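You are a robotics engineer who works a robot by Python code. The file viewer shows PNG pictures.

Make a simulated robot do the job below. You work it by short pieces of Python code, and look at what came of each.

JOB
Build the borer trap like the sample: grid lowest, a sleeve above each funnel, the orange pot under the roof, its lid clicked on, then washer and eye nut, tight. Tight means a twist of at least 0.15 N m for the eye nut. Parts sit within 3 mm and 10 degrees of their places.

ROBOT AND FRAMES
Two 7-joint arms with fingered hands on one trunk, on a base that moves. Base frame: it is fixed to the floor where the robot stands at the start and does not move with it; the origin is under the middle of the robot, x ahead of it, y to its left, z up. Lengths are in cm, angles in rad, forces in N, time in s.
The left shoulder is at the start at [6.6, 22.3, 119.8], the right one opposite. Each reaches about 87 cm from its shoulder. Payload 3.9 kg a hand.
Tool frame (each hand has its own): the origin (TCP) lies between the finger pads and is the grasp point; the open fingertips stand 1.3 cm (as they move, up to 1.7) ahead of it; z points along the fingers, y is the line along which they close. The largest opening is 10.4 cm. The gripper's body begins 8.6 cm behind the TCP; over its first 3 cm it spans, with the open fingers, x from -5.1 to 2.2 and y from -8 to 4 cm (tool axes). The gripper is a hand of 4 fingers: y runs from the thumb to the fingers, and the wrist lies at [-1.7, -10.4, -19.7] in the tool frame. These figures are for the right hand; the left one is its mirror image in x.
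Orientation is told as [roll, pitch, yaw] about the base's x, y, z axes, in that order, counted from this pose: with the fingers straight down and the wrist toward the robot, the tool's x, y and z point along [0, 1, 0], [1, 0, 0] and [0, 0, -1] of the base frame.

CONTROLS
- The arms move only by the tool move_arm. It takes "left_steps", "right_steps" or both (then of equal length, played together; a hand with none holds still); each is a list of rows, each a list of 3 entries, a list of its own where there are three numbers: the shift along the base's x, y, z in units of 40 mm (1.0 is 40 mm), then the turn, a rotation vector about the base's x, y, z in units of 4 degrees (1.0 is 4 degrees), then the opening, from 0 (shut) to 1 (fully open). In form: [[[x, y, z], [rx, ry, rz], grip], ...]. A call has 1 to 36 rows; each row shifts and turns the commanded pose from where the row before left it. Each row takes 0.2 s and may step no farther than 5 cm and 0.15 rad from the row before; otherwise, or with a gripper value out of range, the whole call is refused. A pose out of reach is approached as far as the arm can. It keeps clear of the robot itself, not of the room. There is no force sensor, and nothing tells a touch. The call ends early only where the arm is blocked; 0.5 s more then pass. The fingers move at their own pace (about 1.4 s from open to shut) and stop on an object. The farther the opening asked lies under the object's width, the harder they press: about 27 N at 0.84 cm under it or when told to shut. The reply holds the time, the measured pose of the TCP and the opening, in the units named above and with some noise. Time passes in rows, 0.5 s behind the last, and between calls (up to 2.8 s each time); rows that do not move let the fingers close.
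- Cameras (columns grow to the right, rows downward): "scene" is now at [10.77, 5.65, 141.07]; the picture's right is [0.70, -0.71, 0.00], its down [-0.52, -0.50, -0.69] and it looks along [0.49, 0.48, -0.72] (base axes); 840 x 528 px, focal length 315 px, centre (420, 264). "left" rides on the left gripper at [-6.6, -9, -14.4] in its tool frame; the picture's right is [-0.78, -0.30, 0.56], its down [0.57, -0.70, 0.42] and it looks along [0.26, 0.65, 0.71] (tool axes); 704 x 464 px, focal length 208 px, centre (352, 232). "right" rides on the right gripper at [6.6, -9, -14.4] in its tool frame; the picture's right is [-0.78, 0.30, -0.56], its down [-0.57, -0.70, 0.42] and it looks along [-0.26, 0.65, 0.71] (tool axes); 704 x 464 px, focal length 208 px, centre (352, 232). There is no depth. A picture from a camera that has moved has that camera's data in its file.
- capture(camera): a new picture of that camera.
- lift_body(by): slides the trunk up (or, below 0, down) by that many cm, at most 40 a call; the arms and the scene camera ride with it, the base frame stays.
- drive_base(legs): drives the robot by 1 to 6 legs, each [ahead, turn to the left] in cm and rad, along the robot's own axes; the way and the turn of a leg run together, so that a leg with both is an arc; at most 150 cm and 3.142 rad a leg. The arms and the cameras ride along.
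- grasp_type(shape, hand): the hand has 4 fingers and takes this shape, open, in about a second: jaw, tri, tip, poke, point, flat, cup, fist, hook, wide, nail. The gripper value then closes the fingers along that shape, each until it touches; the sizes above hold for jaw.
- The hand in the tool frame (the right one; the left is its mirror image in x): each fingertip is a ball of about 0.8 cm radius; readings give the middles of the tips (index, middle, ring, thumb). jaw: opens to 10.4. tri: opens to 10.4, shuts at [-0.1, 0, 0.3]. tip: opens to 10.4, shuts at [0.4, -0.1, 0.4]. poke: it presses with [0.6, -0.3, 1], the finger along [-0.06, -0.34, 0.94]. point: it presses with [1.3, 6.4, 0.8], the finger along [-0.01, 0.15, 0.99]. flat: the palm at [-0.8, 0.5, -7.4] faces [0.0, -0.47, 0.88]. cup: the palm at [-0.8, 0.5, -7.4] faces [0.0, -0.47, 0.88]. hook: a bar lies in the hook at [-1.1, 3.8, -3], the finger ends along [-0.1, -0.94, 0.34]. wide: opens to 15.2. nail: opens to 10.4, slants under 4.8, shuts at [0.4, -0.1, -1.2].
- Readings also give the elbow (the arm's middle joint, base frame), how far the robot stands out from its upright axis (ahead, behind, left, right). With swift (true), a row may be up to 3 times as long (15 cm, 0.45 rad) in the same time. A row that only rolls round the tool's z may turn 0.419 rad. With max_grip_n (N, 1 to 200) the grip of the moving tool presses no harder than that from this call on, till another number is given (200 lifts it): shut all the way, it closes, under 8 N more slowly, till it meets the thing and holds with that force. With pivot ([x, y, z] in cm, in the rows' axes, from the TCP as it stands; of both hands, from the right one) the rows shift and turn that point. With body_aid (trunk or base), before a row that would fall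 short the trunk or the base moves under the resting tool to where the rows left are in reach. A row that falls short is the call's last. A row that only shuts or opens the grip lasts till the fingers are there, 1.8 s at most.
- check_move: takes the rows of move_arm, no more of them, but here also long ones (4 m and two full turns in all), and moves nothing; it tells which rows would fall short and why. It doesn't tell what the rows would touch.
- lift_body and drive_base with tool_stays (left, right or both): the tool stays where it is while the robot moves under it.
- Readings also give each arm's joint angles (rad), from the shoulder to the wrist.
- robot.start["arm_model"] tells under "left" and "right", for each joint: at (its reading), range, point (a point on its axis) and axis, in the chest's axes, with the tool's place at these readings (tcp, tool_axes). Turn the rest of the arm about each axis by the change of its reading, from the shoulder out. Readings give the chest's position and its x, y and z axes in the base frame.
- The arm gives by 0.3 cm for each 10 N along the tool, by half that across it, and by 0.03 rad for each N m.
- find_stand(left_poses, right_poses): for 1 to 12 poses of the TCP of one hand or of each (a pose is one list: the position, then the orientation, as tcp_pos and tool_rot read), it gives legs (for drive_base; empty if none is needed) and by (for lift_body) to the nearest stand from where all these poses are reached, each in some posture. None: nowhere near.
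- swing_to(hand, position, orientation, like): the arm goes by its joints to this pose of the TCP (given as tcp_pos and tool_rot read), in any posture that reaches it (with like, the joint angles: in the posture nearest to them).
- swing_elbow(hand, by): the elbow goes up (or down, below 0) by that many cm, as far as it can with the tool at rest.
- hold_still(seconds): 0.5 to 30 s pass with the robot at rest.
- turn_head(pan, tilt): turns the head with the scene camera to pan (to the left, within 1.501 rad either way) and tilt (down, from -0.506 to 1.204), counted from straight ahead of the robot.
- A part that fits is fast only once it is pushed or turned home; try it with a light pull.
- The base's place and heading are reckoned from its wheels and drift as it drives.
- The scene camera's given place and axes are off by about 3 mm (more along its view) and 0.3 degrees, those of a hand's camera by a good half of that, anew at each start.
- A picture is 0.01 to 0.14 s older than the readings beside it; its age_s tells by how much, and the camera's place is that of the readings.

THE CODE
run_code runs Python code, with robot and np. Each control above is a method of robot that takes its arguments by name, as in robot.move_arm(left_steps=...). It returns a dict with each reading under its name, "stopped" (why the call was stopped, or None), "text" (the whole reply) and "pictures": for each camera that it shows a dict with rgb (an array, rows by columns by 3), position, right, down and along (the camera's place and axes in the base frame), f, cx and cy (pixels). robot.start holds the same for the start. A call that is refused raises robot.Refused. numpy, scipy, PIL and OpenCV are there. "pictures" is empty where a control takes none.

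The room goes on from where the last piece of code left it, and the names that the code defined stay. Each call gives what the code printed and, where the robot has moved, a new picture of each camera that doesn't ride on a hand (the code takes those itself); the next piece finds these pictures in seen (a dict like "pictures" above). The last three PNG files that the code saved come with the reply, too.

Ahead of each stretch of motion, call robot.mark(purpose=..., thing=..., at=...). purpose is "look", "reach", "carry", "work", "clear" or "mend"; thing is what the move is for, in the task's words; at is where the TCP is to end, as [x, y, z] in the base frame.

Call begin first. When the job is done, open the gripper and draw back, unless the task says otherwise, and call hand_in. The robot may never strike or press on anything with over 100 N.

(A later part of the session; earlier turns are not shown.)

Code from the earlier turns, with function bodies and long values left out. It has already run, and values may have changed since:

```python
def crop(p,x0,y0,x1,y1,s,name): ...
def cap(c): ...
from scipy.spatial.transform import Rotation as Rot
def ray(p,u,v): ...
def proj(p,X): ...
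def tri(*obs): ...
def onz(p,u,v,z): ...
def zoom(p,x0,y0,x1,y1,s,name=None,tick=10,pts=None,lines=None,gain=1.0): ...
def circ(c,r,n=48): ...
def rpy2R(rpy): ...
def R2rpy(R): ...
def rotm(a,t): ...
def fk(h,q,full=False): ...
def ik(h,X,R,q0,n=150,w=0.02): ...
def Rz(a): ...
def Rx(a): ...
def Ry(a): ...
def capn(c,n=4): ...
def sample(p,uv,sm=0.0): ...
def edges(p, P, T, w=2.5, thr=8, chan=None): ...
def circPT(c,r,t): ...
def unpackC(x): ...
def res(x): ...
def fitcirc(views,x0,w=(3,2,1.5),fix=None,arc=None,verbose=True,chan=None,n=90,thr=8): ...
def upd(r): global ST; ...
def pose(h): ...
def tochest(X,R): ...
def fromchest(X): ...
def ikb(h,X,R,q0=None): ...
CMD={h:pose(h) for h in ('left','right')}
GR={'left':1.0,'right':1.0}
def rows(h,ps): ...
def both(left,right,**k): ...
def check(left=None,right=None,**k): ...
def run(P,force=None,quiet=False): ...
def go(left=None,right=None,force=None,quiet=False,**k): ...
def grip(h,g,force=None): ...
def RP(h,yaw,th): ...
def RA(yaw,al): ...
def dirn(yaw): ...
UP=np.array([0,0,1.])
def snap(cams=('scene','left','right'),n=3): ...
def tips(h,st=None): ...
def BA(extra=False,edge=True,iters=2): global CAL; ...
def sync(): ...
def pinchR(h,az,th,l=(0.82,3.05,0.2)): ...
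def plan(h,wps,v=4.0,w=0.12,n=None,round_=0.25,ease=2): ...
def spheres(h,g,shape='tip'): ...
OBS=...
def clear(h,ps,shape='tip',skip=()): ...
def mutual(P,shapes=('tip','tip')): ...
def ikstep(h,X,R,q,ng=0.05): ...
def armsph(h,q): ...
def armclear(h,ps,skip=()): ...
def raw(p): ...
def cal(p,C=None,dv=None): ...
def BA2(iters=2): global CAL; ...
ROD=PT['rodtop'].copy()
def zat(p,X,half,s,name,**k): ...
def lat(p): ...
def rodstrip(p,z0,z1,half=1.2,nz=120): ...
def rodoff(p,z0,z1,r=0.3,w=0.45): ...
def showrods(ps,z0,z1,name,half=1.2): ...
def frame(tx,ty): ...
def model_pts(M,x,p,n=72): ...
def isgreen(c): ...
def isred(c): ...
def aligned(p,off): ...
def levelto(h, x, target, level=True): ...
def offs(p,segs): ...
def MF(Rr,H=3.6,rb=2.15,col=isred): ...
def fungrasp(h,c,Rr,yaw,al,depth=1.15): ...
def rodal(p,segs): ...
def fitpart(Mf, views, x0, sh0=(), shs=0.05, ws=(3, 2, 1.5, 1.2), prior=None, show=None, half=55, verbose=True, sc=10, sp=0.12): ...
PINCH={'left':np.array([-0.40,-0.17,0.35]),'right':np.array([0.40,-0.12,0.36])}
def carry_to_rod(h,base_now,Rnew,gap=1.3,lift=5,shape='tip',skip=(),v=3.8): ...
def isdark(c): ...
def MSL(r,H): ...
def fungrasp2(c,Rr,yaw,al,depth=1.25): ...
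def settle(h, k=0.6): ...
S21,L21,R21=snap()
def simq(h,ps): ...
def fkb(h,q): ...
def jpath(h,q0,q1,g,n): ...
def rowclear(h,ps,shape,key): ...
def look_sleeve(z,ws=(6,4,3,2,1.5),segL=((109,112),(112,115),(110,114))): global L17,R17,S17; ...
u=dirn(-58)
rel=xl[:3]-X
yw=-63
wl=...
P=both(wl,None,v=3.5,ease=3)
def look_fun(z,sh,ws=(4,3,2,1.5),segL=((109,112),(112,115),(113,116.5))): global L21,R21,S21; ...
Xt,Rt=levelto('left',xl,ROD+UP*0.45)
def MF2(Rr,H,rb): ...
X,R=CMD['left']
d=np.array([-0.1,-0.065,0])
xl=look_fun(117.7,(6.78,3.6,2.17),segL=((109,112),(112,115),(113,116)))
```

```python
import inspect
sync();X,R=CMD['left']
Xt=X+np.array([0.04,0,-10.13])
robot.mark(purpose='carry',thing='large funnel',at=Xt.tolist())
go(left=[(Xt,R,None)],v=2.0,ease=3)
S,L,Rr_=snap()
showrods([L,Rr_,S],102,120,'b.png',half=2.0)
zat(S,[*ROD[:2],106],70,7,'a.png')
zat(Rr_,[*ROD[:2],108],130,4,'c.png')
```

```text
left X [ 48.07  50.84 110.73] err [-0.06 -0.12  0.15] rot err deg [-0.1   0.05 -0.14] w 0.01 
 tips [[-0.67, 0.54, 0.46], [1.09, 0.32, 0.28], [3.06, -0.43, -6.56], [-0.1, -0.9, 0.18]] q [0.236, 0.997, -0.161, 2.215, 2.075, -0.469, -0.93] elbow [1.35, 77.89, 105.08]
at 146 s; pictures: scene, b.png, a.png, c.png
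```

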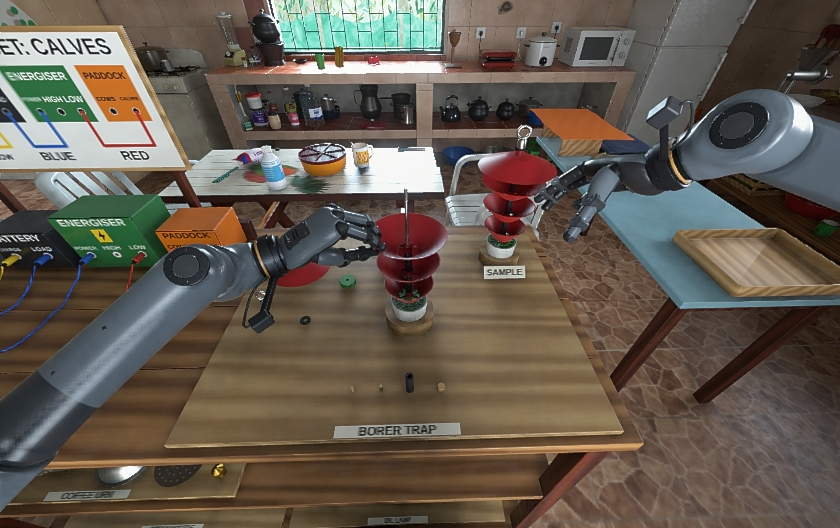

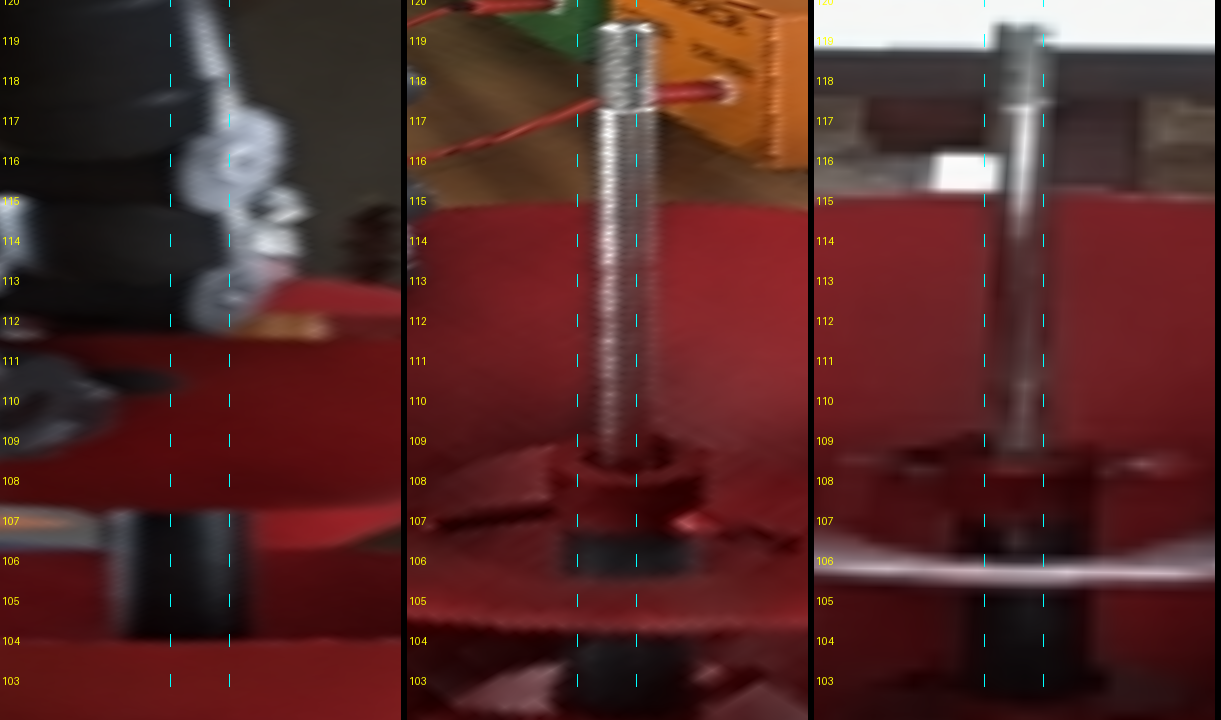

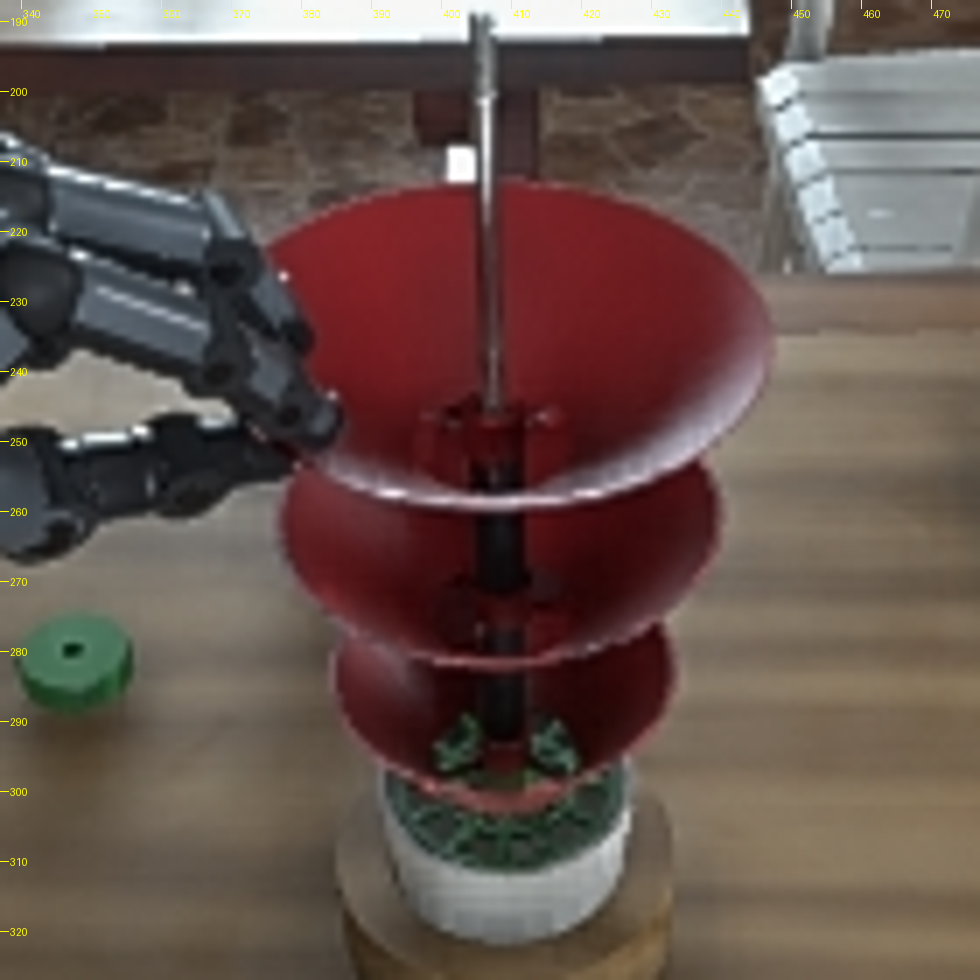

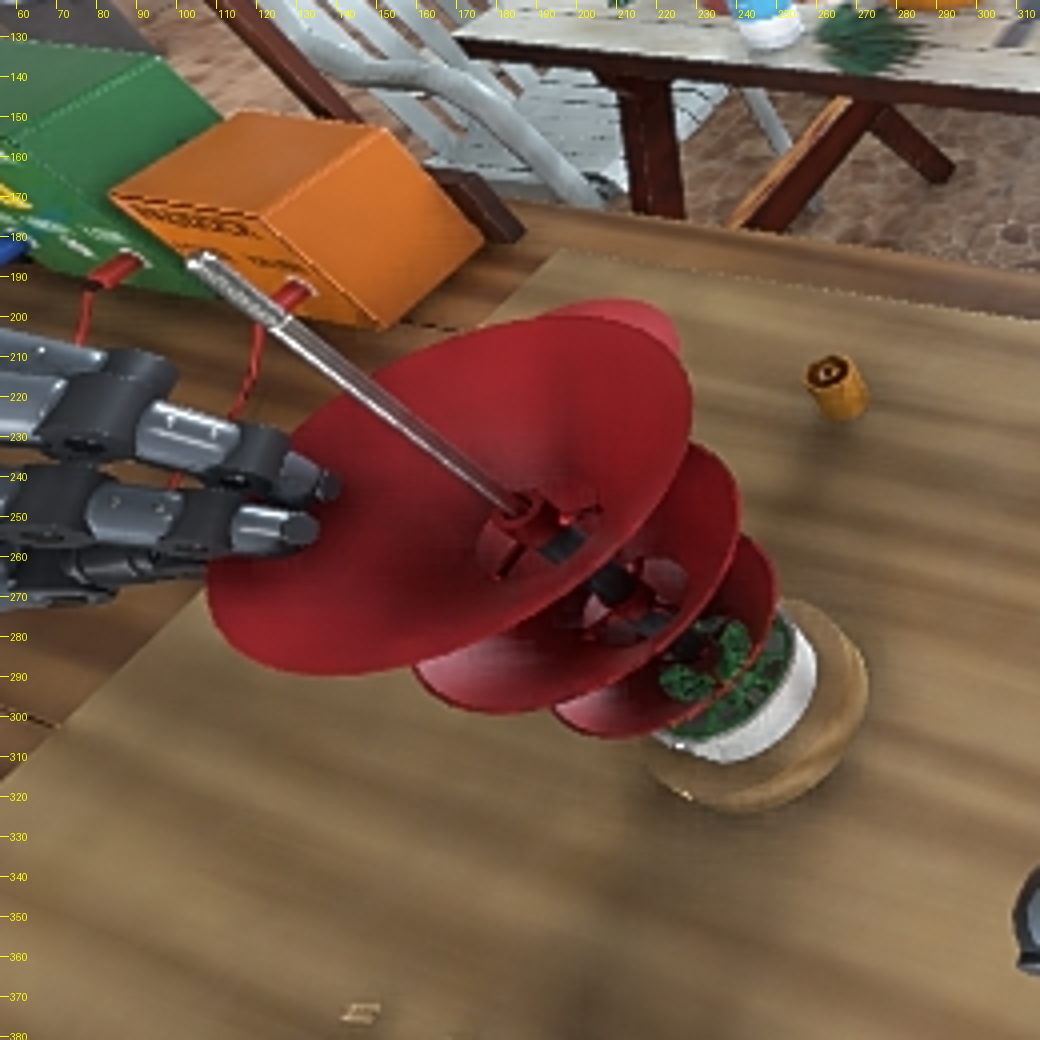

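```python
V=[rodal(Rr_,((110,113),(111,115),(113,116))),rodal(S,((115.3,116.3),(113,116),(112,116)))]
x=fitcirc(V,[*ROD[:2],111.0,6.7])
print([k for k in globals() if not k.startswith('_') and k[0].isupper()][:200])
print(PINCH)
print(tips('left'))
```

```text
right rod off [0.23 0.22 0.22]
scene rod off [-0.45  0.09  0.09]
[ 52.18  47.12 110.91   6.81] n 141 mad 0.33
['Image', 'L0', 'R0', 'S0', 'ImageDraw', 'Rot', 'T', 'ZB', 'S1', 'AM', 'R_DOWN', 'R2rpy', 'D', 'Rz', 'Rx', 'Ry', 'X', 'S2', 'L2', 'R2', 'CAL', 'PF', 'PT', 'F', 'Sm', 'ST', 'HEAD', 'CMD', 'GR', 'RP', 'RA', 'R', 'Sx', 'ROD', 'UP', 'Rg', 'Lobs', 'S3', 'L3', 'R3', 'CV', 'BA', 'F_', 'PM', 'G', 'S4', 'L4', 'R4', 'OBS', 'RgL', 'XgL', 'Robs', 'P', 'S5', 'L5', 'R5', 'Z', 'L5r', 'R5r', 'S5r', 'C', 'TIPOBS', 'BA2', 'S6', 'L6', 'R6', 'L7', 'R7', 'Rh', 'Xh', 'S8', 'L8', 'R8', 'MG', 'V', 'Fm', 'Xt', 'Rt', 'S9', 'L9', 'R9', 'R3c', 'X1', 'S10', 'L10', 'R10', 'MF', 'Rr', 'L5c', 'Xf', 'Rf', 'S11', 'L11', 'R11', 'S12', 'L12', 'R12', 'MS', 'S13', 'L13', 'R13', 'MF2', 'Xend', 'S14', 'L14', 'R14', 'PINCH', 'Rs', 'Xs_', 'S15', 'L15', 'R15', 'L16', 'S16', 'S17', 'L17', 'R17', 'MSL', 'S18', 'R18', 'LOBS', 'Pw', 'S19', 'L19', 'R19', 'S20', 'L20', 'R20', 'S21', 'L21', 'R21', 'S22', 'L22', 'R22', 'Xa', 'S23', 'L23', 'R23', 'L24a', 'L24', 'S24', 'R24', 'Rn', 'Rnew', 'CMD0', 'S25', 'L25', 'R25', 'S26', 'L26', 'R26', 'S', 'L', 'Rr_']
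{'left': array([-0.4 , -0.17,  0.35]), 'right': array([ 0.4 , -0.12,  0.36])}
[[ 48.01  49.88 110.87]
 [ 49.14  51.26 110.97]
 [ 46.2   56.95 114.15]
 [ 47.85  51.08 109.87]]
at 146 s; pictures: none, as the robot has not moved
```

```python
OBS['f3']=(ROD[0],ROD[1],6.8,109,110.9)
sync();X,R=CMD['left']
zat(S,[36.9,42.35,92],20,20,'a.png',pts=[[36.9,42.35,93.45],[36.9,42.35,89.25]])
sl3=np.array([36.9,42.35,93.45])
Rs=pinchR('left',-50,34);lean=dirn(40)
Xs=sl3-UP*0.8-Rs@PINCH['left'];Xpre=Xs+UP*3.2+1.2*lean
print(Xs,Rs,R2rpy(Rs))
Xa=X-R[:,2]*5
Xb=np.array([39.0,53.0,108.5])
Rb=Rot.from_rotvec(0.5*Rot.from_matrix(Rs@R.T).as_rotvec()).as_matrix()@R
GR0=dict(GR);GR['left']=0.17
P=plan('left',[(Xa,R,0.17),(Xb,Rb,0.17),(Xpre,Rs,0.24)],v=4)
clear('left',P,'tri');rowclear('left',P,'tri','f3');armclear('left',P);simq('left',P)
clear('left',[(Xb,Rb,1.0)],'tri')
GR.update(GR0)
```

```text
[37.25 42.78 92.71] [[ 0.24  0.94 -0.26]
 [ 0.81 -0.34 -0.48]
 [-0.54 -0.09 -0.84]] [-0.57  0.09 -0.35]
left clearance {'f3': (-0.3, 0.0, 7.0), 'sl3': (2.0, 13.0, 7.0), 'f2': (2.2, 12.0, 5.0), 'f1': (2.8, 13.0, 6.0), 'rod': (4.3, 0.0, 19.0), 'cup': (4.7, 13.0, 17.0), 'board': (4.7, 13.0, 19.0), 'stand': (5.6, 13.0, 17.0)}
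f3 [-0.3  2.   2.7  2.5  2.8  3.6  4.1  3.7  3.2  3.3  2.9  3.4  3.7  3.9]
left arm clearance {} q [ 0.68  1.24 -0.87  2.39  1.34 -0.81  0.8 ] margin 0.02 elbow [  6.7   80.92 113.61]
[ 0.21  1.01 -0.11  2.23  2.09 -0.49 -0.92] [ 47.28  51.6  111.41]
[ 0.14  1.03 -0.    2.26  2.14 -0.54 -0.91] [ 45.69  53.13 112.77]
[ 0.09  1.15  0.04  2.32  2.13 -0.5  -0.76] [ 43.97  53.63 112.48]
[ 0.07  1.27  0.03  2.36  2.11 -0.45 -0.61] [ 42.85  53.51 111.62]
[ 0.05  1.39  0.04  2.39  2.1  -0.42 -0.46] [ 41.76  53.36 110.73]
[ 0.04  1.51  0.04  2.42  2.1  -0.4  -0.33] [ 40.66  53.22 109.84]
[ 0.06  1.61  0.    2.44  2.1  -0.38 -0.2 ] [ 39.69  52.86 108.76]
[ 0.21  1.69 -0.18  2.47  2.03 -0.37 -0.04] [ 39.04  51.95 107.18]
[ 0.44  1.67 -0.47  2.5   1.81 -0.39  0.22] [ 38.71  50.5  105.09]
[ 0.54  1.57 -0.63  2.5   1.59 -0.49  0.45] [ 38.52  48.82 102.8 ]
[ 0.6   1.46 -0.72  2.47  1.46 -0.61  0.6 ] [ 38.32  47.13 100.5 ]
[ 0.64  1.35 -0.8   2.44  1.38 -0.72  0.71] [38.13 45.45 98.21]
[ 0.66  1.28 -0.85  2.41  1.35 -0.78  0.77] [38.   44.33 96.68]
[ 0.68  1.24 -0.87  2.39  1.34 -0.81  0.8 ] [37.93 43.77 95.91]
left clearance {'f3': (1.2, 0.0, 19.0), 'f2': (5.3, 0.0, 19.0)}
at 146 s; pictures: a.png
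```

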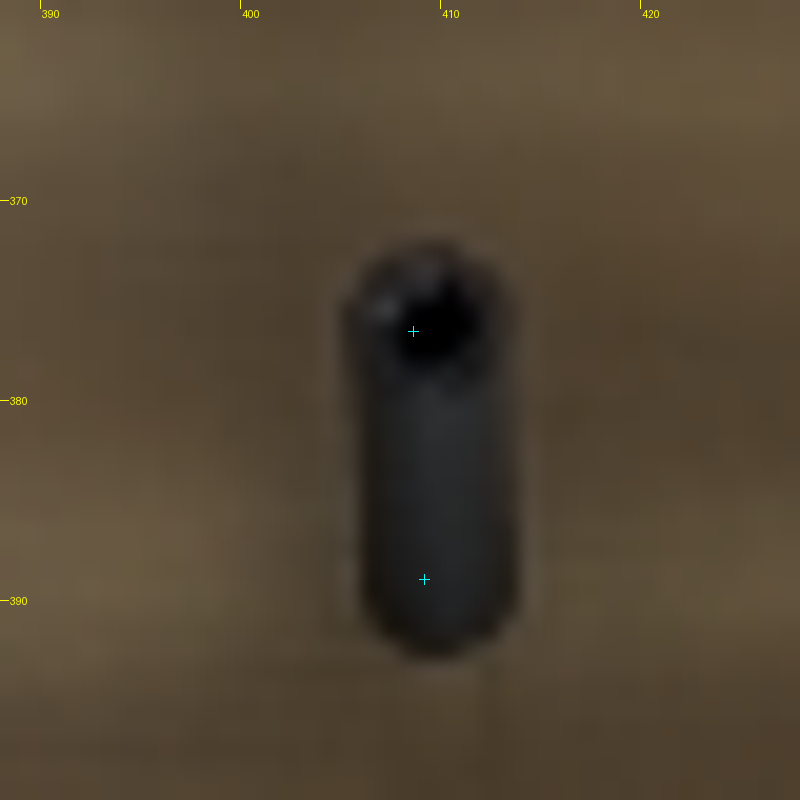

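```python
print(onz(S,409.4,375.9,93.45))
sl3=np.array([36.93,42.30,93.45]);Xs=sl3-UP*0.8-Rs@PINCH['left'];Xpre=Xs+UP*3.2+1.2*lean
GR0=dict(GR);GR['left']=0.17
for Xb in ([39.0,46.0,104.5],[38.5,47,103.5],[38.5,48,103]):
    Xb=np.array(Xb)
    P=plan('left',[(Xa,R,0.17),(np.array([41,51,109.5]),Rot.from_rotvec(0.45*Rot.from_matrix(Rs@R.T).as_rotvec()).as_matrix()@R,None),(Xb,Rs,0.17)],v=4)
    clear('left',P,'tri');rowclear('left',P,'tri','f3');armclear('left',P)
    clear('left',[(Xb,Rs,1.0)],'tri')
print(robot.check_move(left_steps=rows('left',P))['text'][:600])
GR.update(GR0)
```

```text
[37.04 42.27 93.45]
left clearance {'f3': (-0.3, 0.0, 7.0), 'f2': (1.7, 13.0, 17.0), 'rod': (4.3, 0.0, 19.0), 'f1': (5.8, 13.0, 17.0)}
f3 [-0.3  2.   2.5  1.9  1.6  1.7  2.   1.8  1.4  1.   0.8  0.9  0.5  0.3]
left arm clearance {} q [ 0.83  1.36 -0.73  2.38  1.68 -0.9   0.75] margin 0.04 elbow [  6.63  81.68 118.84]
left clearance {'f2': (-0.5, 0.0, 20.0), 'f3': (0.3, 0.0, 5.0), 'f1': (3.6, 0.0, 19.0), 'rod': (3.7, 0.0, 21.0)}
left clearance {'f3': (-0.3, 0.0, 7.0), 'f2': (2.4, 13.0, 21.0), 'rod': (4.3, 0.0, 19.0), 'f1': (5.5, 13.0, 17.0)}
f3 [-0.3  2.   2.5  1.9  1.6  1.7  2.   1.9  1.7  1.4  1.4  1.4  1.2  1.1]
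left arm clearance {} q [ 0.79  1.39 -0.71  2.39  1.69 -0.88  0.7 ] margin 0.04 elbow [  5.49  81.89 118.89]
left clearance {'f2': (-1.2, 0.0, 21.0), 'f3': (1.1, 0.0, 4.0), 'f1': (3.1, 0.0, 19.0), 'rod': (4.1, 0.0, 21.0)}
left clearance {'f3': (-0.3, 0.0, 7.0), 'f2': (2.5, 12.0, 21.0), 'rod': (4.3, 0.0, 19.0), 'f1': (5.5, 13.0, 17.0)}
f3 [-0.3  2.   2.5  1.9  1.6  1.8  2.   2.   1.8  1.6  1.6  1.5  1.4  1.4]
left arm clearance {} q [ 0.76  1.41 -0.7   2.38  1.72 -0.87  0.66] margin 0.04 elbow [  4.86  81.99 118.97]
left clearance {'f2': (-1.4, 0.0, 21.0), 'f3': (1.4, 0.0, 4.0), 'f1': (2.7, 0.0, 20.0), 'rod': (4.1, 0.0, 21.0)}
every row is in reach
left fingertips at the last pose, as now bent (base frame): [[38.8, 47.1, 103.0], [39.1, 48.7, 102.1], [40.7, 53.7, 106.8], [37.8, 48.1, 102.9]]
at 146 s; pictures: scene
```

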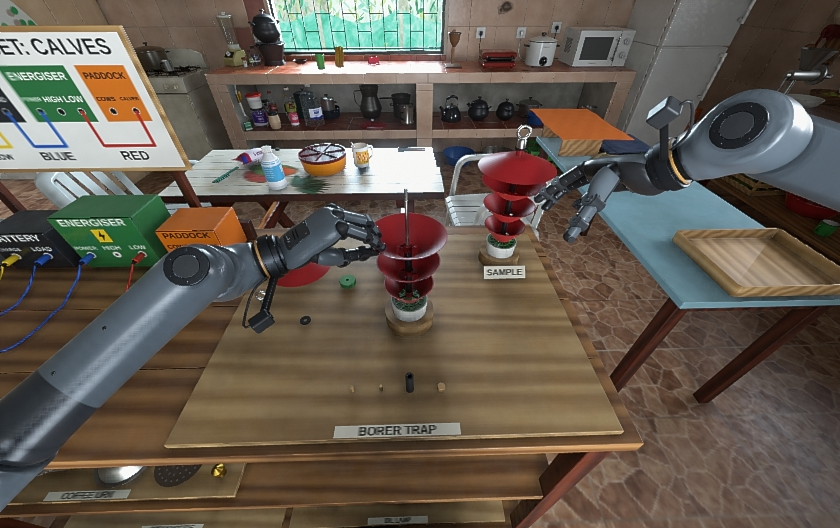

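```python
GR0=dict(GR);GR['left']=0.17
Rm=Rot.from_rotvec(0.45*Rot.from_matrix(Rs@R.T).as_rotvec()).as_matrix()@R
for Xm,Xb in (([40,51,109.5],[36,43.0,100]),([40,50,109],[35.5,43.5,101]),([39.5,50,109],[36.5,43,99])):
    Xb=np.array(Xb,float)
    P=plan('left',[(Xa,R,0.17),(np.array(Xm,float),Rm,None),(Xb,Rs,0.17)],v=4)
    clear('left',P,'tri');rowclear('left',P,'tri','f3');armclear('left',P)
    clear('left',[(Xb,Rs,1.0)],'tri');clear('left',[(Xb,Rs,0.6)],'tri')
    print(robot.check_move(left_steps=rows('left',P))['text'][:200])
GR.update(GR0)
```

```text
left clearance {'f3': (-0.3, 0.0, 7.0), 'f2': (3.4, 10.0, 17.0), 'rod': (4.3, 0.0, 19.0), 'sl3': (4.5, 13.0, 19.0), 'f1': (5.4, 12.0, 17.0)}
f3 [-0.3  2.   2.6  2.1  2.   2.5  2.8  2.7  2.4  2.6  2.8  3.   3.5  3.9]
left arm clearance {} q [ 0.7   1.31 -0.79  2.49  1.41 -0.85  0.88] margin 0.0 elbow [  5.94  81.5  115.82]
left clearance {'f2': (2.5, 0.0, 21.0), 'f1': (3.5, 0.0, 21.0), 'f3': (3.9, 0.0, 11.0), 'sl3': (5.6, 0.0, 19.0)}
left clearance {'f2': (3.5, 0.0, 6.0), 'f3': (3.9, 0.0, 11.0), 'sl3': (4.7, 0.0, 19.0), 'f1': (4.9, 0.0, 21.0)}
every row is in reach
left fingertips at the last pose, as now bent (base frame): [[36.3, 42.1, 100.0], [36.6, 43.7, 99.1], [38.2, 48.7, 103.9], [35.3, 43.1, 100.0]]
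left clearance {'f3': (-0.3, 0.0, 7.0), 'f2': (3.7, 10.0, 17.0), 'rod': (4.3, 0.0, 19.0), 'sl3': (5.5, 13.0, 19.0)}
f3 [-0.3  2.   2.4  1.8  1.7  2.2  2.5  2.4  2.3  2.7  3.1  3.3  3.6  3.8]
left arm clearance {} q [ 0.7   1.35 -0.75  2.51  1.46 -0.85  0.86] margin 0.0 elbow [  5.21  81.75 116.74]
left clearance {'f2': (2.4, 0.0, 21.0), 'f3': (3.8, 0.0, 5.0), 'f1': (4.2, 0.0, 21.0)}
left clearance {'f3': (3.8, 0.0, 5.0), 'f2': (3.9, 0.0, 21.0), 'sl3': (5.5, 0.0, 19.0), 'f1': (5.6, 0.0, 21.0)}
every row is in reach
left fingertips at the last pose, as now bent (base frame): [[35.8, 42.6, 101.0], [36.1, 44.2, 100.1], [37.6, 49.2, 104.8], [34.8, 43.6, 100.9]]
left clearance {'f3': (-0.3, 0.0, 7.0), 'f2': (3.0, 13.0, 6.0), 'sl3': (3.6, 13.0, 19.0), 'rod': (4.3, 0.0, 19.0), 'f1': (4.8, 12.0, 17.0)}
f3 [-0.3  2.   2.5  1.9  1.9  2.5  2.8  2.5  2.2  2.9  2.7  3.   3.6  3.6]
left arm clearance {} q [ 0.7   1.29 -0.82  2.47  1.38 -0.84  0.87] margin 0.0 elbow [  6.28  81.34 115.23]
left clearance {'f1': (2.7, 0.0, 21.0), 'f2': (2.8, 0.0, 21.0), 'f3': (3.6, 0.0, 11.0), 'sl3': (5.2, 0.0, 19.0), 'cup': (5.9, 0.0, 21.0)}
left clearance {'f2': (3.0, 0.0, 6.0), 'f3': (3.6, 0.0, 11.0), 'sl3': (4.1, 0.0, 19.0), 'f1': (4.2, 0.0, 21.0)}
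every row is in reach
left fingertips at the last pose, as now bent (base frame): [[36.8, 42.1, 99.0], [37.1, 43.7, 98.1], [38.6, 48.7, 102.8], [35.8, 43.1, 98.9]]
at 146 s; pictures: scene
```

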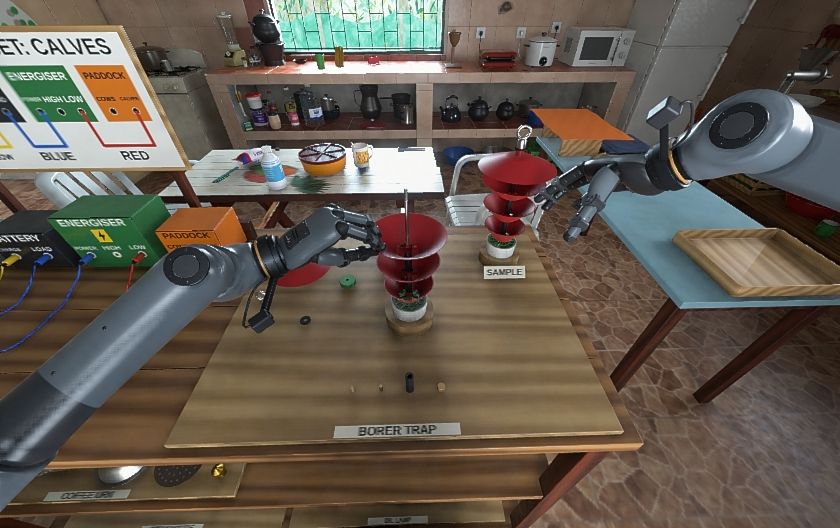

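```python
sync();X,R=CMD['left']
robot.mark(purpose='clear',thing='large funnel',at=Xa.tolist())
grip('left',0.17)
P=plan('left',[(Xa,R,0.17),(np.array([40,51,109.5]),Rm,None),(np.array([36,43.0,100]),Rs,0.17)],v=4)
robot.mark(purpose='reach',thing='sleeve 3',at=Xs.tolist())
r=run({'left':P})
if not r['stopped']:
    upd(robot.grasp_type(shape='tip',hand='left'));GR['left']=1.0
    go(left=[(Xpre,Rs,0.24)],n=6,force=9)
    S,L,Rr_=snap()
    zat(L,sl3,60,8,'a.png',pts=[sl3,sl3-UP*4.2]+list(tips('left')))
    zat(S,[*ROD[:2],104],70,7,'b.png')
```

```text
left X [ 48.06  50.84 110.75] err [-0.01  0.    0.02] rot err deg [ 0.08 -0.02 -0.02] w 1.54 
 tips [[-0.78, 1.6, 0.48], [1.11, 1.65, 0.33], [3.02, -0.7, -5.51], [-0.02, -1.77, 0.37]] q [0.236, 0.998, -0.161, 2.215, 2.073, -0.469, -0.929] elbow [1.35, 77.89, 105.08]
left X [36.16 42.91 99.86] err [ 0.16 -0.09 -0.14] rot err deg [-0.22  0.22  0.12] w 1.54 
 tips [[-0.78, 1.6, 0.48], [1.11, 1.65, 0.33], [3.01, -0.71, -5.4], [-0.02, -1.77, 0.37]] q [0.372, 0.932, -0.464, 2.463, 1.25, -1.227, 0.78] elbow [4.81, 77.3, 104.14]
left X [38.16 43.66 95.91] err [ 0.2  -0.06 -0.  ] rot err deg [-0.24 -0.01  0.  ] w 2.88 
 tips [[-0.8, 1.54, 0.35], [1.14, -0.22, -4.69], [2.95, -0.74, -5.47], [0.04, -2.46, 0.18]] q [0.356, 0.901, -0.538, 2.356, 1.199, -1.164, 0.686] elbow [5.04, 76.45, 103.24]
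at 153 s; pictures: scene, a.png, b.png
```

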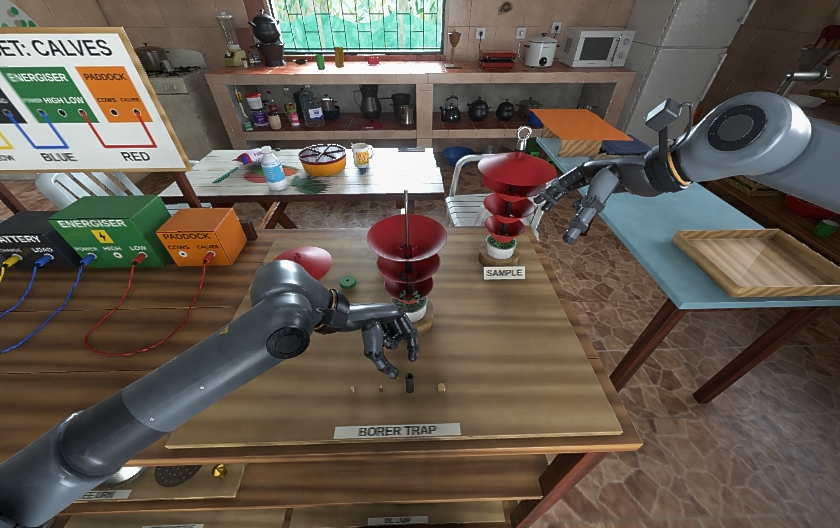

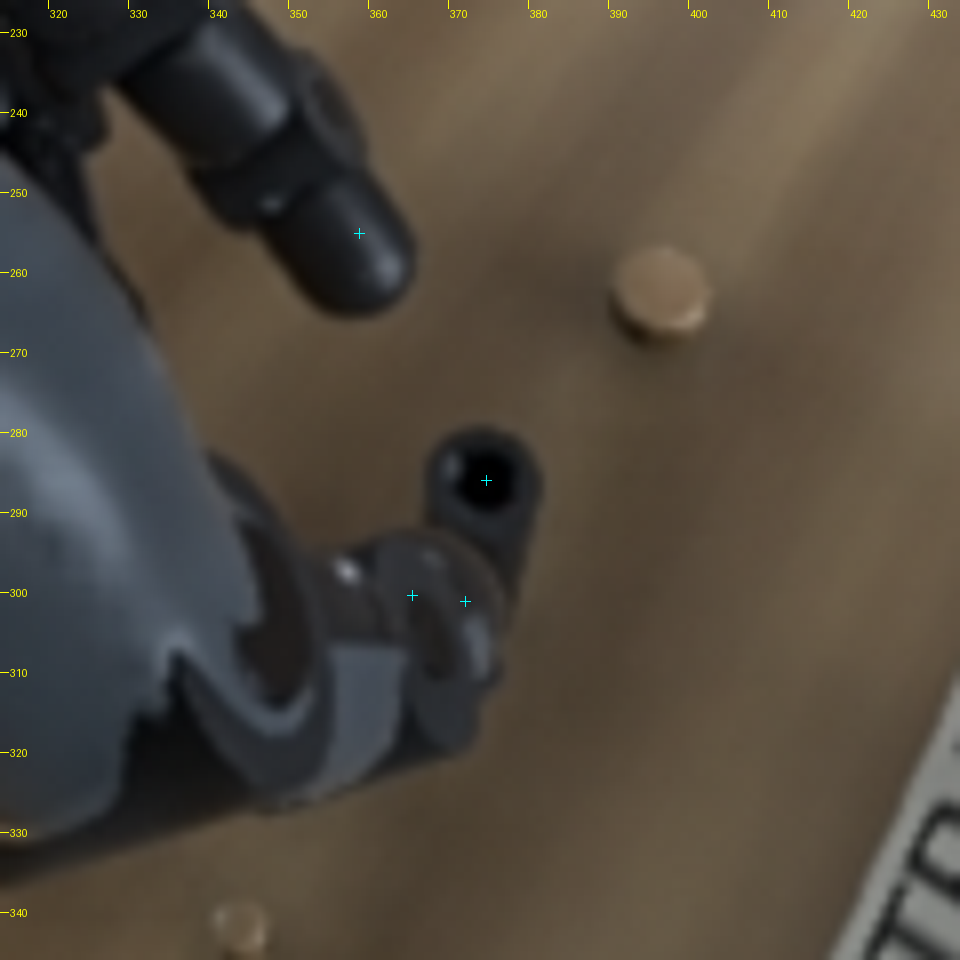

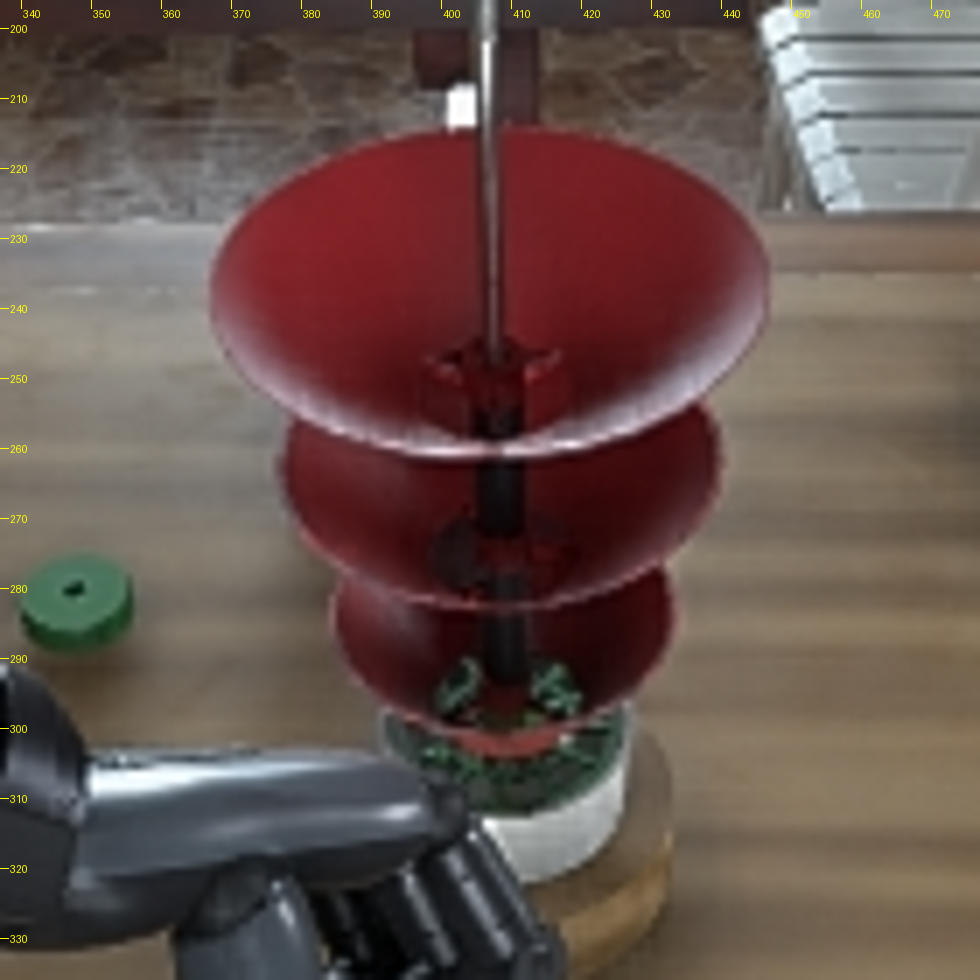

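```python
c=onz(L,374.4,286.3,93.45);print(c)
sync();X,R=CMD['left']
Xs=c-UP*0.8-Rs@PINCH['left']
q=dict(L);q['position']=L['position']+(Xs-X);print(proj(q,c))
go(left=[(Xs,Rs,None)],v=1.5,ease=2)
S,L,Rr_=snap()
zat(L,sl3,40,12,'a.png',pts=[c,(361.5,270.7)]+list(tips('left')))
```

```text
[36.94 42.34 93.45]
[361.74 269.14]
left X [37.2  42.8  92.72] err [-0.08  0.02  0.01] rot err deg [0.24 0.3  0.26] w 2.21 
 tips [[-0.78, 1.87, 0.43], [1.05, -0.3, -4.56], [3.05, -0.7, -5.42], [0.01, -2.07, 0.31]] q [0.307, 0.885, -0.606, 2.353, 1.107, -1.119, 0.675] elbow [3.85, 75.85, 101.94]
at 155 s; pictures: scene, a.png
```

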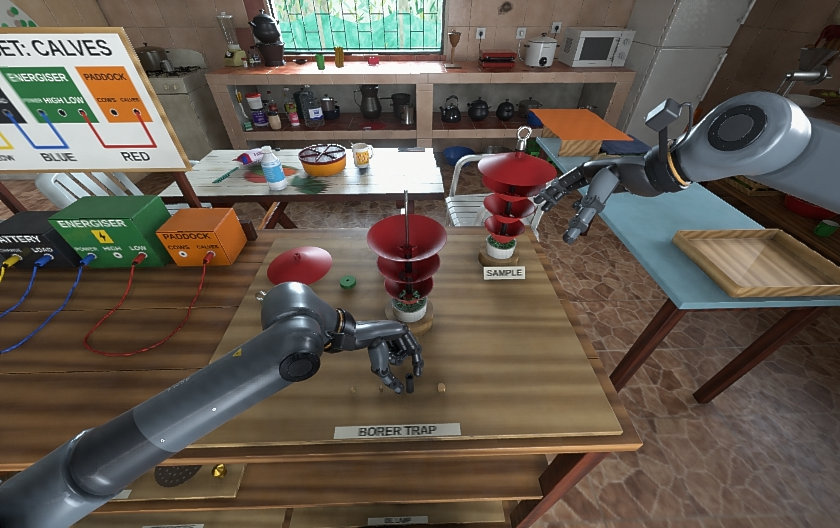

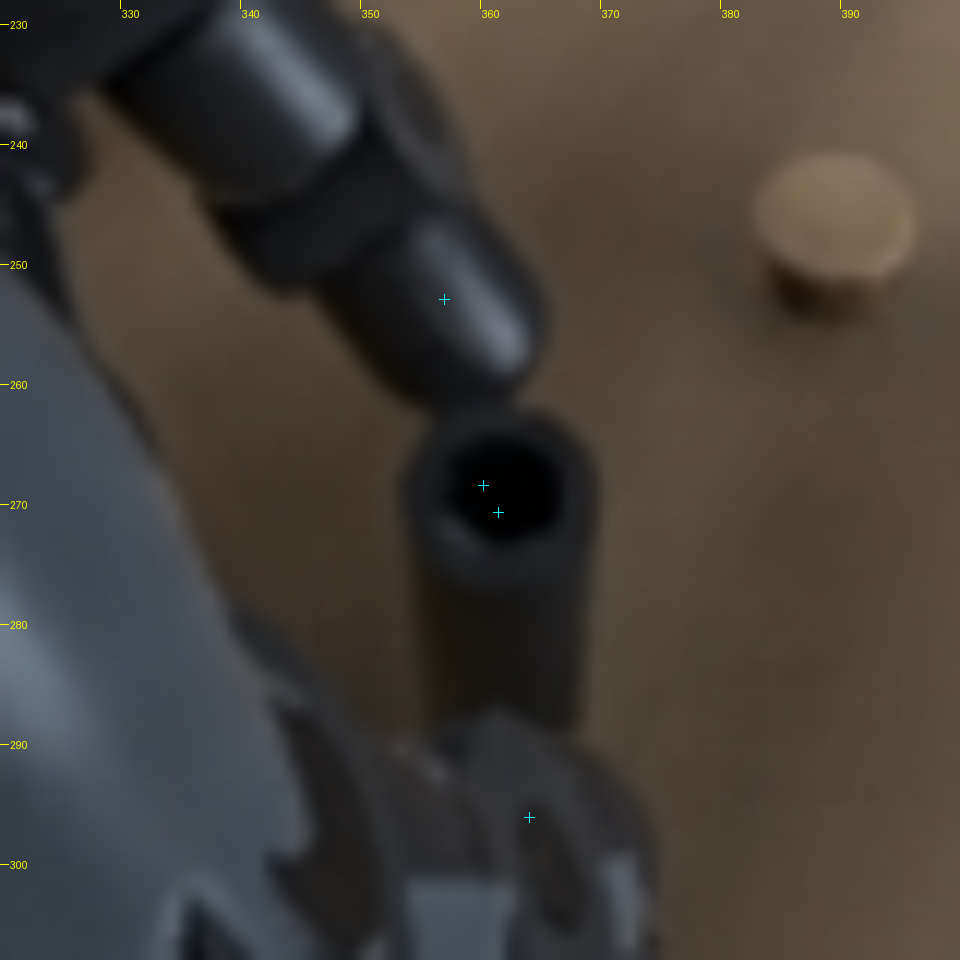

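```python
sync()
grip('left',0.0,9)
S,L,Rr_=snap()
zat(L,sl3,40,12,'a.png',pts=[c,(361.5,270.7)]+list(tips('left')))
sync();X,R=CMD['left']
Rn=pinchR('left',-40,34)
b=R.T@(np.array([c[0],c[1],89.2])-X)
Xt=ROD+UP*1.3-Rn@b
wl=[(X+UP*4,R,None),(np.array([37.5,42.0,106]),R,None),(np.array([41,43.5,119]),Rn,None),(Xt+[-4,-1.2,0.6],Rn,None),(Xt,Rn,None)]
P={'left':plan('left',wl,v=3.8,ease=3)}
clear('left',P['left'],'tip',('sl3',));rowclear('left',P['left'],'tip','f3');armclear('left',P['left']);mutual(P);simq('left',P['left'])
print(robot.check_move(left_steps=rows('left',P['left']))['text'][:200])
```

```text
left X [37.13 42.87 92.63] err [-0.07  0.07 -0.09] rot err deg [0. 0. 0.] w 0.9 
 tips [[-0.82, 1.04, 0.4], [1.15, -0.27, -5.09], [3.0, -0.63, -5.82], [0.2, -1.24, 0.21]] q [0.305, 0.887, -0.606, 2.354, 1.105, -1.119, 0.677] elbow [3.85, 75.85, 101.94]
left clearance {'f3': (0.8, 4.0, 6.0), 'f2': (2.2, 3.0, 6.0), 'board': (3.4, 0.0, 7.0), 'f1': (3.4, 1.0, 6.0), 'rod': (3.7, 13.0, 7.0), 'stand': (4.7, 0.0, 17.0), 'cup': (5.0, 0.0, 6.0)}
f3 [ 6.   4.7  3.1  1.9  0.8  1.2  2.   5.1  8.3 10.  11.9 12.6 12.3 12.2]
left arm clearance {'board': (6.7, 0.0, 0.0)} q [ 1.19  0.82 -0.42  1.78  1.56 -1.52  0.88] margin 0.08 elbow [ 21.33  74.08 118.51]
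hand to hand 20.0
[ 0.31  0.89 -0.59  2.37  1.12 -1.13  0.69] [37.13 42.87 93.55]
[ 0.34  0.9  -0.56  2.39  1.15 -1.16  0.72] [37.13 42.87 95.39]
[ 0.38  0.9  -0.52  2.41  1.2  -1.21  0.76] [37.19 42.73 98.14]
[ 0.46  0.9  -0.47  2.43  1.27 -1.27  0.82] [ 37.33  42.39 101.8 ]
[ 0.54  0.9  -0.42  2.44  1.34 -1.33  0.88] [ 37.58  42.14 105.46]
[ 0.63  0.9  -0.38  2.42  1.39 -1.38  0.96] [ 38.32  42.35 109.05]
[ 0.72  0.9  -0.34  2.39  1.44 -1.43  1.03] [ 39.27  42.76 112.59]
[ 0.81  0.9  -0.31  2.35  1.48 -1.47  1.09] [ 40.23  43.17 116.11]
[ 0.92  0.9  -0.3   2.27  1.52 -1.51  1.12] [ 41.79  43.81 119.36]
[ 1.01  0.89 -0.32  2.14  1.55 -1.53  1.07] [ 44.42  44.86 121.68]
[ 1.1   0.86 -0.35  2.    1.57 -1.54  1.01] [ 47.2   45.96 123.82]
[ 1.16  0.84 -0.38  1.89  1.57 -1.54  0.95] [ 49.65  46.81 124.5 ]
[ 1.18  0.83 -0.41  1.82  1.56 -1.53  0.9 ] [ 51.4   47.33 124.24]
[ 1.19  0.82 -0.42  1.78  1.56 -1.52  0.88] [ 52.27  47.59 124.11]
every row is in reach
left fingertips at the last pose, as now bent (base frame): [[53.2, 46.5, 124.2], [53.0, 51.2, 127.8], [52.9, 53.2, 127.5], [51.1, 47.9, 124.0]]
at 156 s; pictures: scene, a.png
```

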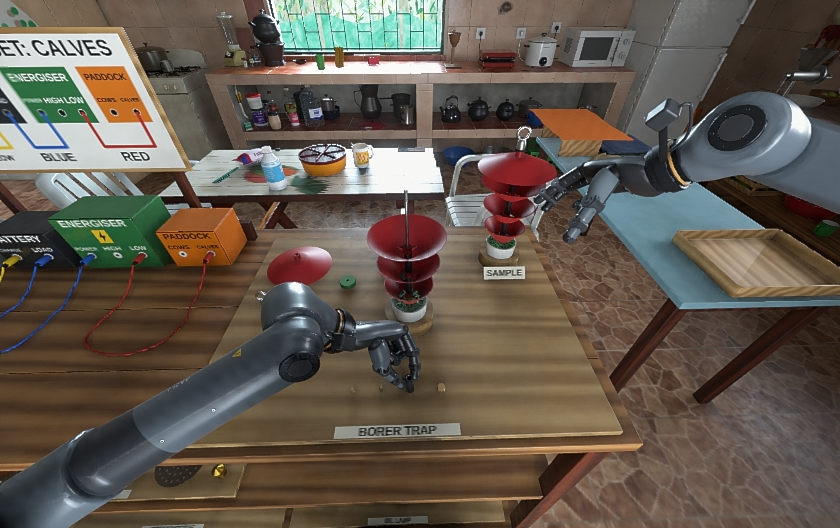

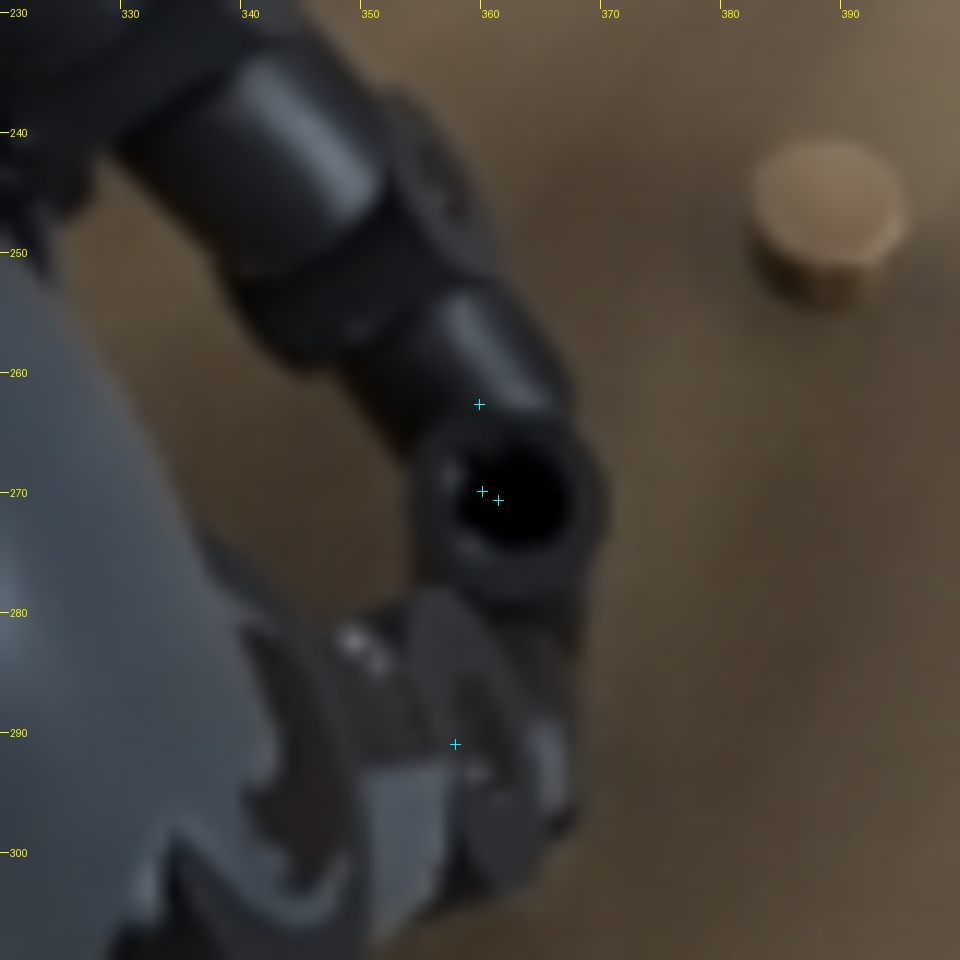

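```python
wl=[(X+UP*3.5,R,None),(np.array([36.0,40.5,104.5]),R,None),(np.array([40,42.5,119]),Rn,None),(Xt+[-4,-1.2,0.6],Rn,None),(Xt,Rn,None)]
P={'left':plan('left',wl,v=3.8,ease=3)}
rowclear('left',P['left'],'tip','f3');rowclear('left',P['left'],'tip','f2')
robot.mark(purpose='carry',thing='sleeve 3',at=Xt.tolist())
run(P)
del OBS['sl3']
def look_sl2(z,ws=(6,4,3,2,1.5)):
    global S,L,Rr_,V
    S,L,Rr_=snap()
    V=[rodal(Rr_,((110,113),(111,115),(113,116))),rodal(S,((111.7,112.7),(113,116),(112,116)))]
    showrods([L,Rr_,S],112,127,'b.png',half=2.0)
    return fitpart(MSL,V,[*ROD[:2],z,0,0],(0.67,4.2),shs=0.02,ws=ws)
x=look_sl2(120.7)
```

```text
f3 [ 6.   4.8  3.5  3.   2.1  2.   2.2  4.1  6.9  9.4 10.5 12.1 12.6 12.3 12.2]
f2 [ 3.9  3.4  2.7  2.9  4.4  5.   6.9  9.7 12.6 15.  16.2 17.7 18.2 17.9 17.8]
left X [ 52.32  47.53 124.27] err [ 0.05 -0.06  0.16] rot err deg [-0.15 -0.53 -0.39] w 0.93 
 tips [[-0.79, 1.18, 0.4], [1.14, -0.23, -5.49], [3.01, -0.57, -6.23], [-0.03, -1.18, 0.34]] q [1.173, 0.775, -0.375, 1.778, 1.515, -1.559, 0.866] elbow [21.6, 73.53, 117.4]
right rod off [0.22 0.22 0.22]
scene rod off [-0.01  0.2   0.01]
base [ 52.09  46.72 120.76] rel rod [-0.103, -0.313, 1.382] tilt deg [-3.91  2.03] shape [0.67 4.2 ] sd [0.01 0.02 0.09] [0.58 1.03]
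  views [ 0.07  0.04  0.06 -0.07 -0.05 -0.11] [(47, 0.08), (60, 0.15)]
at 160 s; pictures: scene, b.png
```

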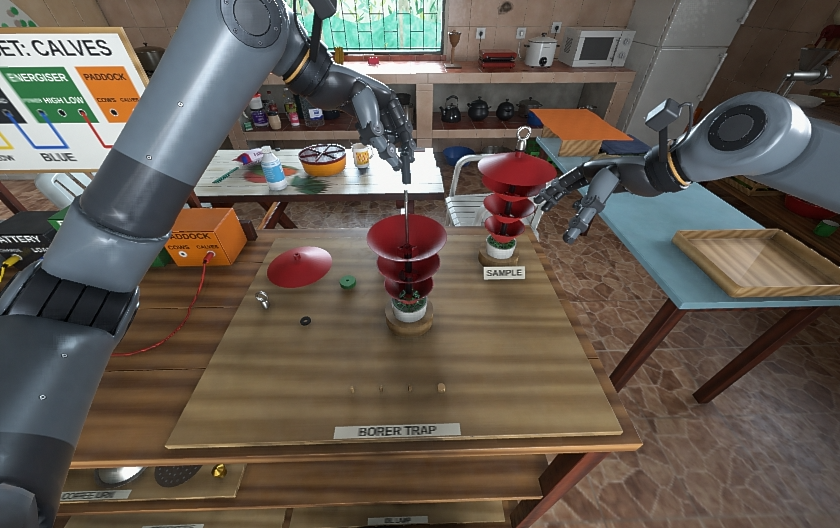

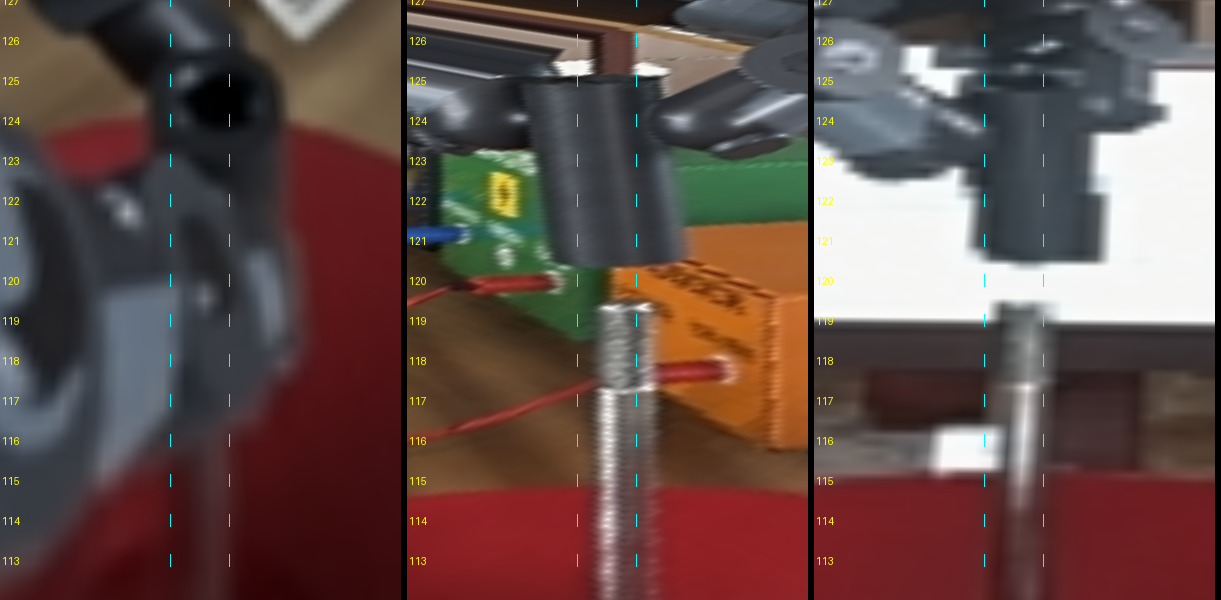

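```python
def tipoff(p,z0=119.0,z1=119.3):
    # lateral place of the rod's tip against the bright table (scene camera)
    a,s,z=rodstrip(p,z0,z1);g=a.mean(2).mean(0);m=np.abs(s)<0.7;w=(np.percentile(g[m],90)-g[m]).clip(0);w=np.where(w>0.2*w.max(),w,0);return float((w*s[m]).sum()/w.sum())
print(tipoff(S))
def look_sl2(z,ws=(6,4,3,2,1.5),new=True,so=None):
    global S,L,Rr_,V
    if new: S,L,Rr_=snap()
    so=tipoff(S) if so is None else so;print('scene off',so)
    V=[rodal(Rr_,((110,113),(111,115),(113,116))),aligned(S,so)]
    showrods([L,Rr_,S],112,127,'b.png',half=2.0)
    return fitpart(MSL,V,[*ROD[:2],z,0,0],(0.67,4.2),shs=0.02,ws=ws)
x=look_sl2(120.7,new=False)
sync();Xn,Rn=levelto('left',x,ROD+UP*0.4)
print(Xn-CMD['left'][0]);simq('left',[(Xn,Rn,0)])
go(left=[(Xn,Rn,None)],n=4)
x=look_sl2(119.8,so=0.11)
```

```text
0.049311617626537685
scene off 0.049311617626537685
right rod off [0.22 0.22 0.22]
base [ 52.09  46.76 120.75] rel rod [-0.102, -0.273, 1.37] tilt deg [-3.92  2.13] shape [0.67 4.2 ] sd [0.01 0.02 0.09] [0.57 1.02]
  views [ 0.07  0.04  0.06 -0.07 -0.05 -0.11] [(47, 0.06), (60, 0.14)]
[ 0.34  0.14 -0.97]
[ 1.22  0.77 -0.42  1.72  1.54 -1.6   0.87] [ 52.66  47.67 123.3 ]
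left X [ 52.54  47.89 123.31] err [-0.12  0.22  0.01] rot err deg [-0.    0.06  0.01] w 0.93 
 tips [[-0.79, 1.18, 0.4], [1.14, -0.23, -5.49], [3.01, -0.58, -6.22], [-0.03, -1.18, 0.34]] q [1.215, 0.759, -0.414, 1.716, 1.531, -1.613, 0.864] elbow [22.47, 72.64, 118.34]
scene off 0.11
right rod off [0.23 0.23 0.23]
base [ 52.21  47.12 119.86] rel rod [0.018, 0.086, 0.484] tilt deg [0.06 1.04] shape [0.67 4.2 ] sd [0.01 0.02 0.09] [0.56 1.03]
  views [ 0.06  0.05  0.09 -0.06 -0.05 -0.19] [(50, 0.09), (60, 0.08)]
at 161 s; pictures: scene, b.png
```

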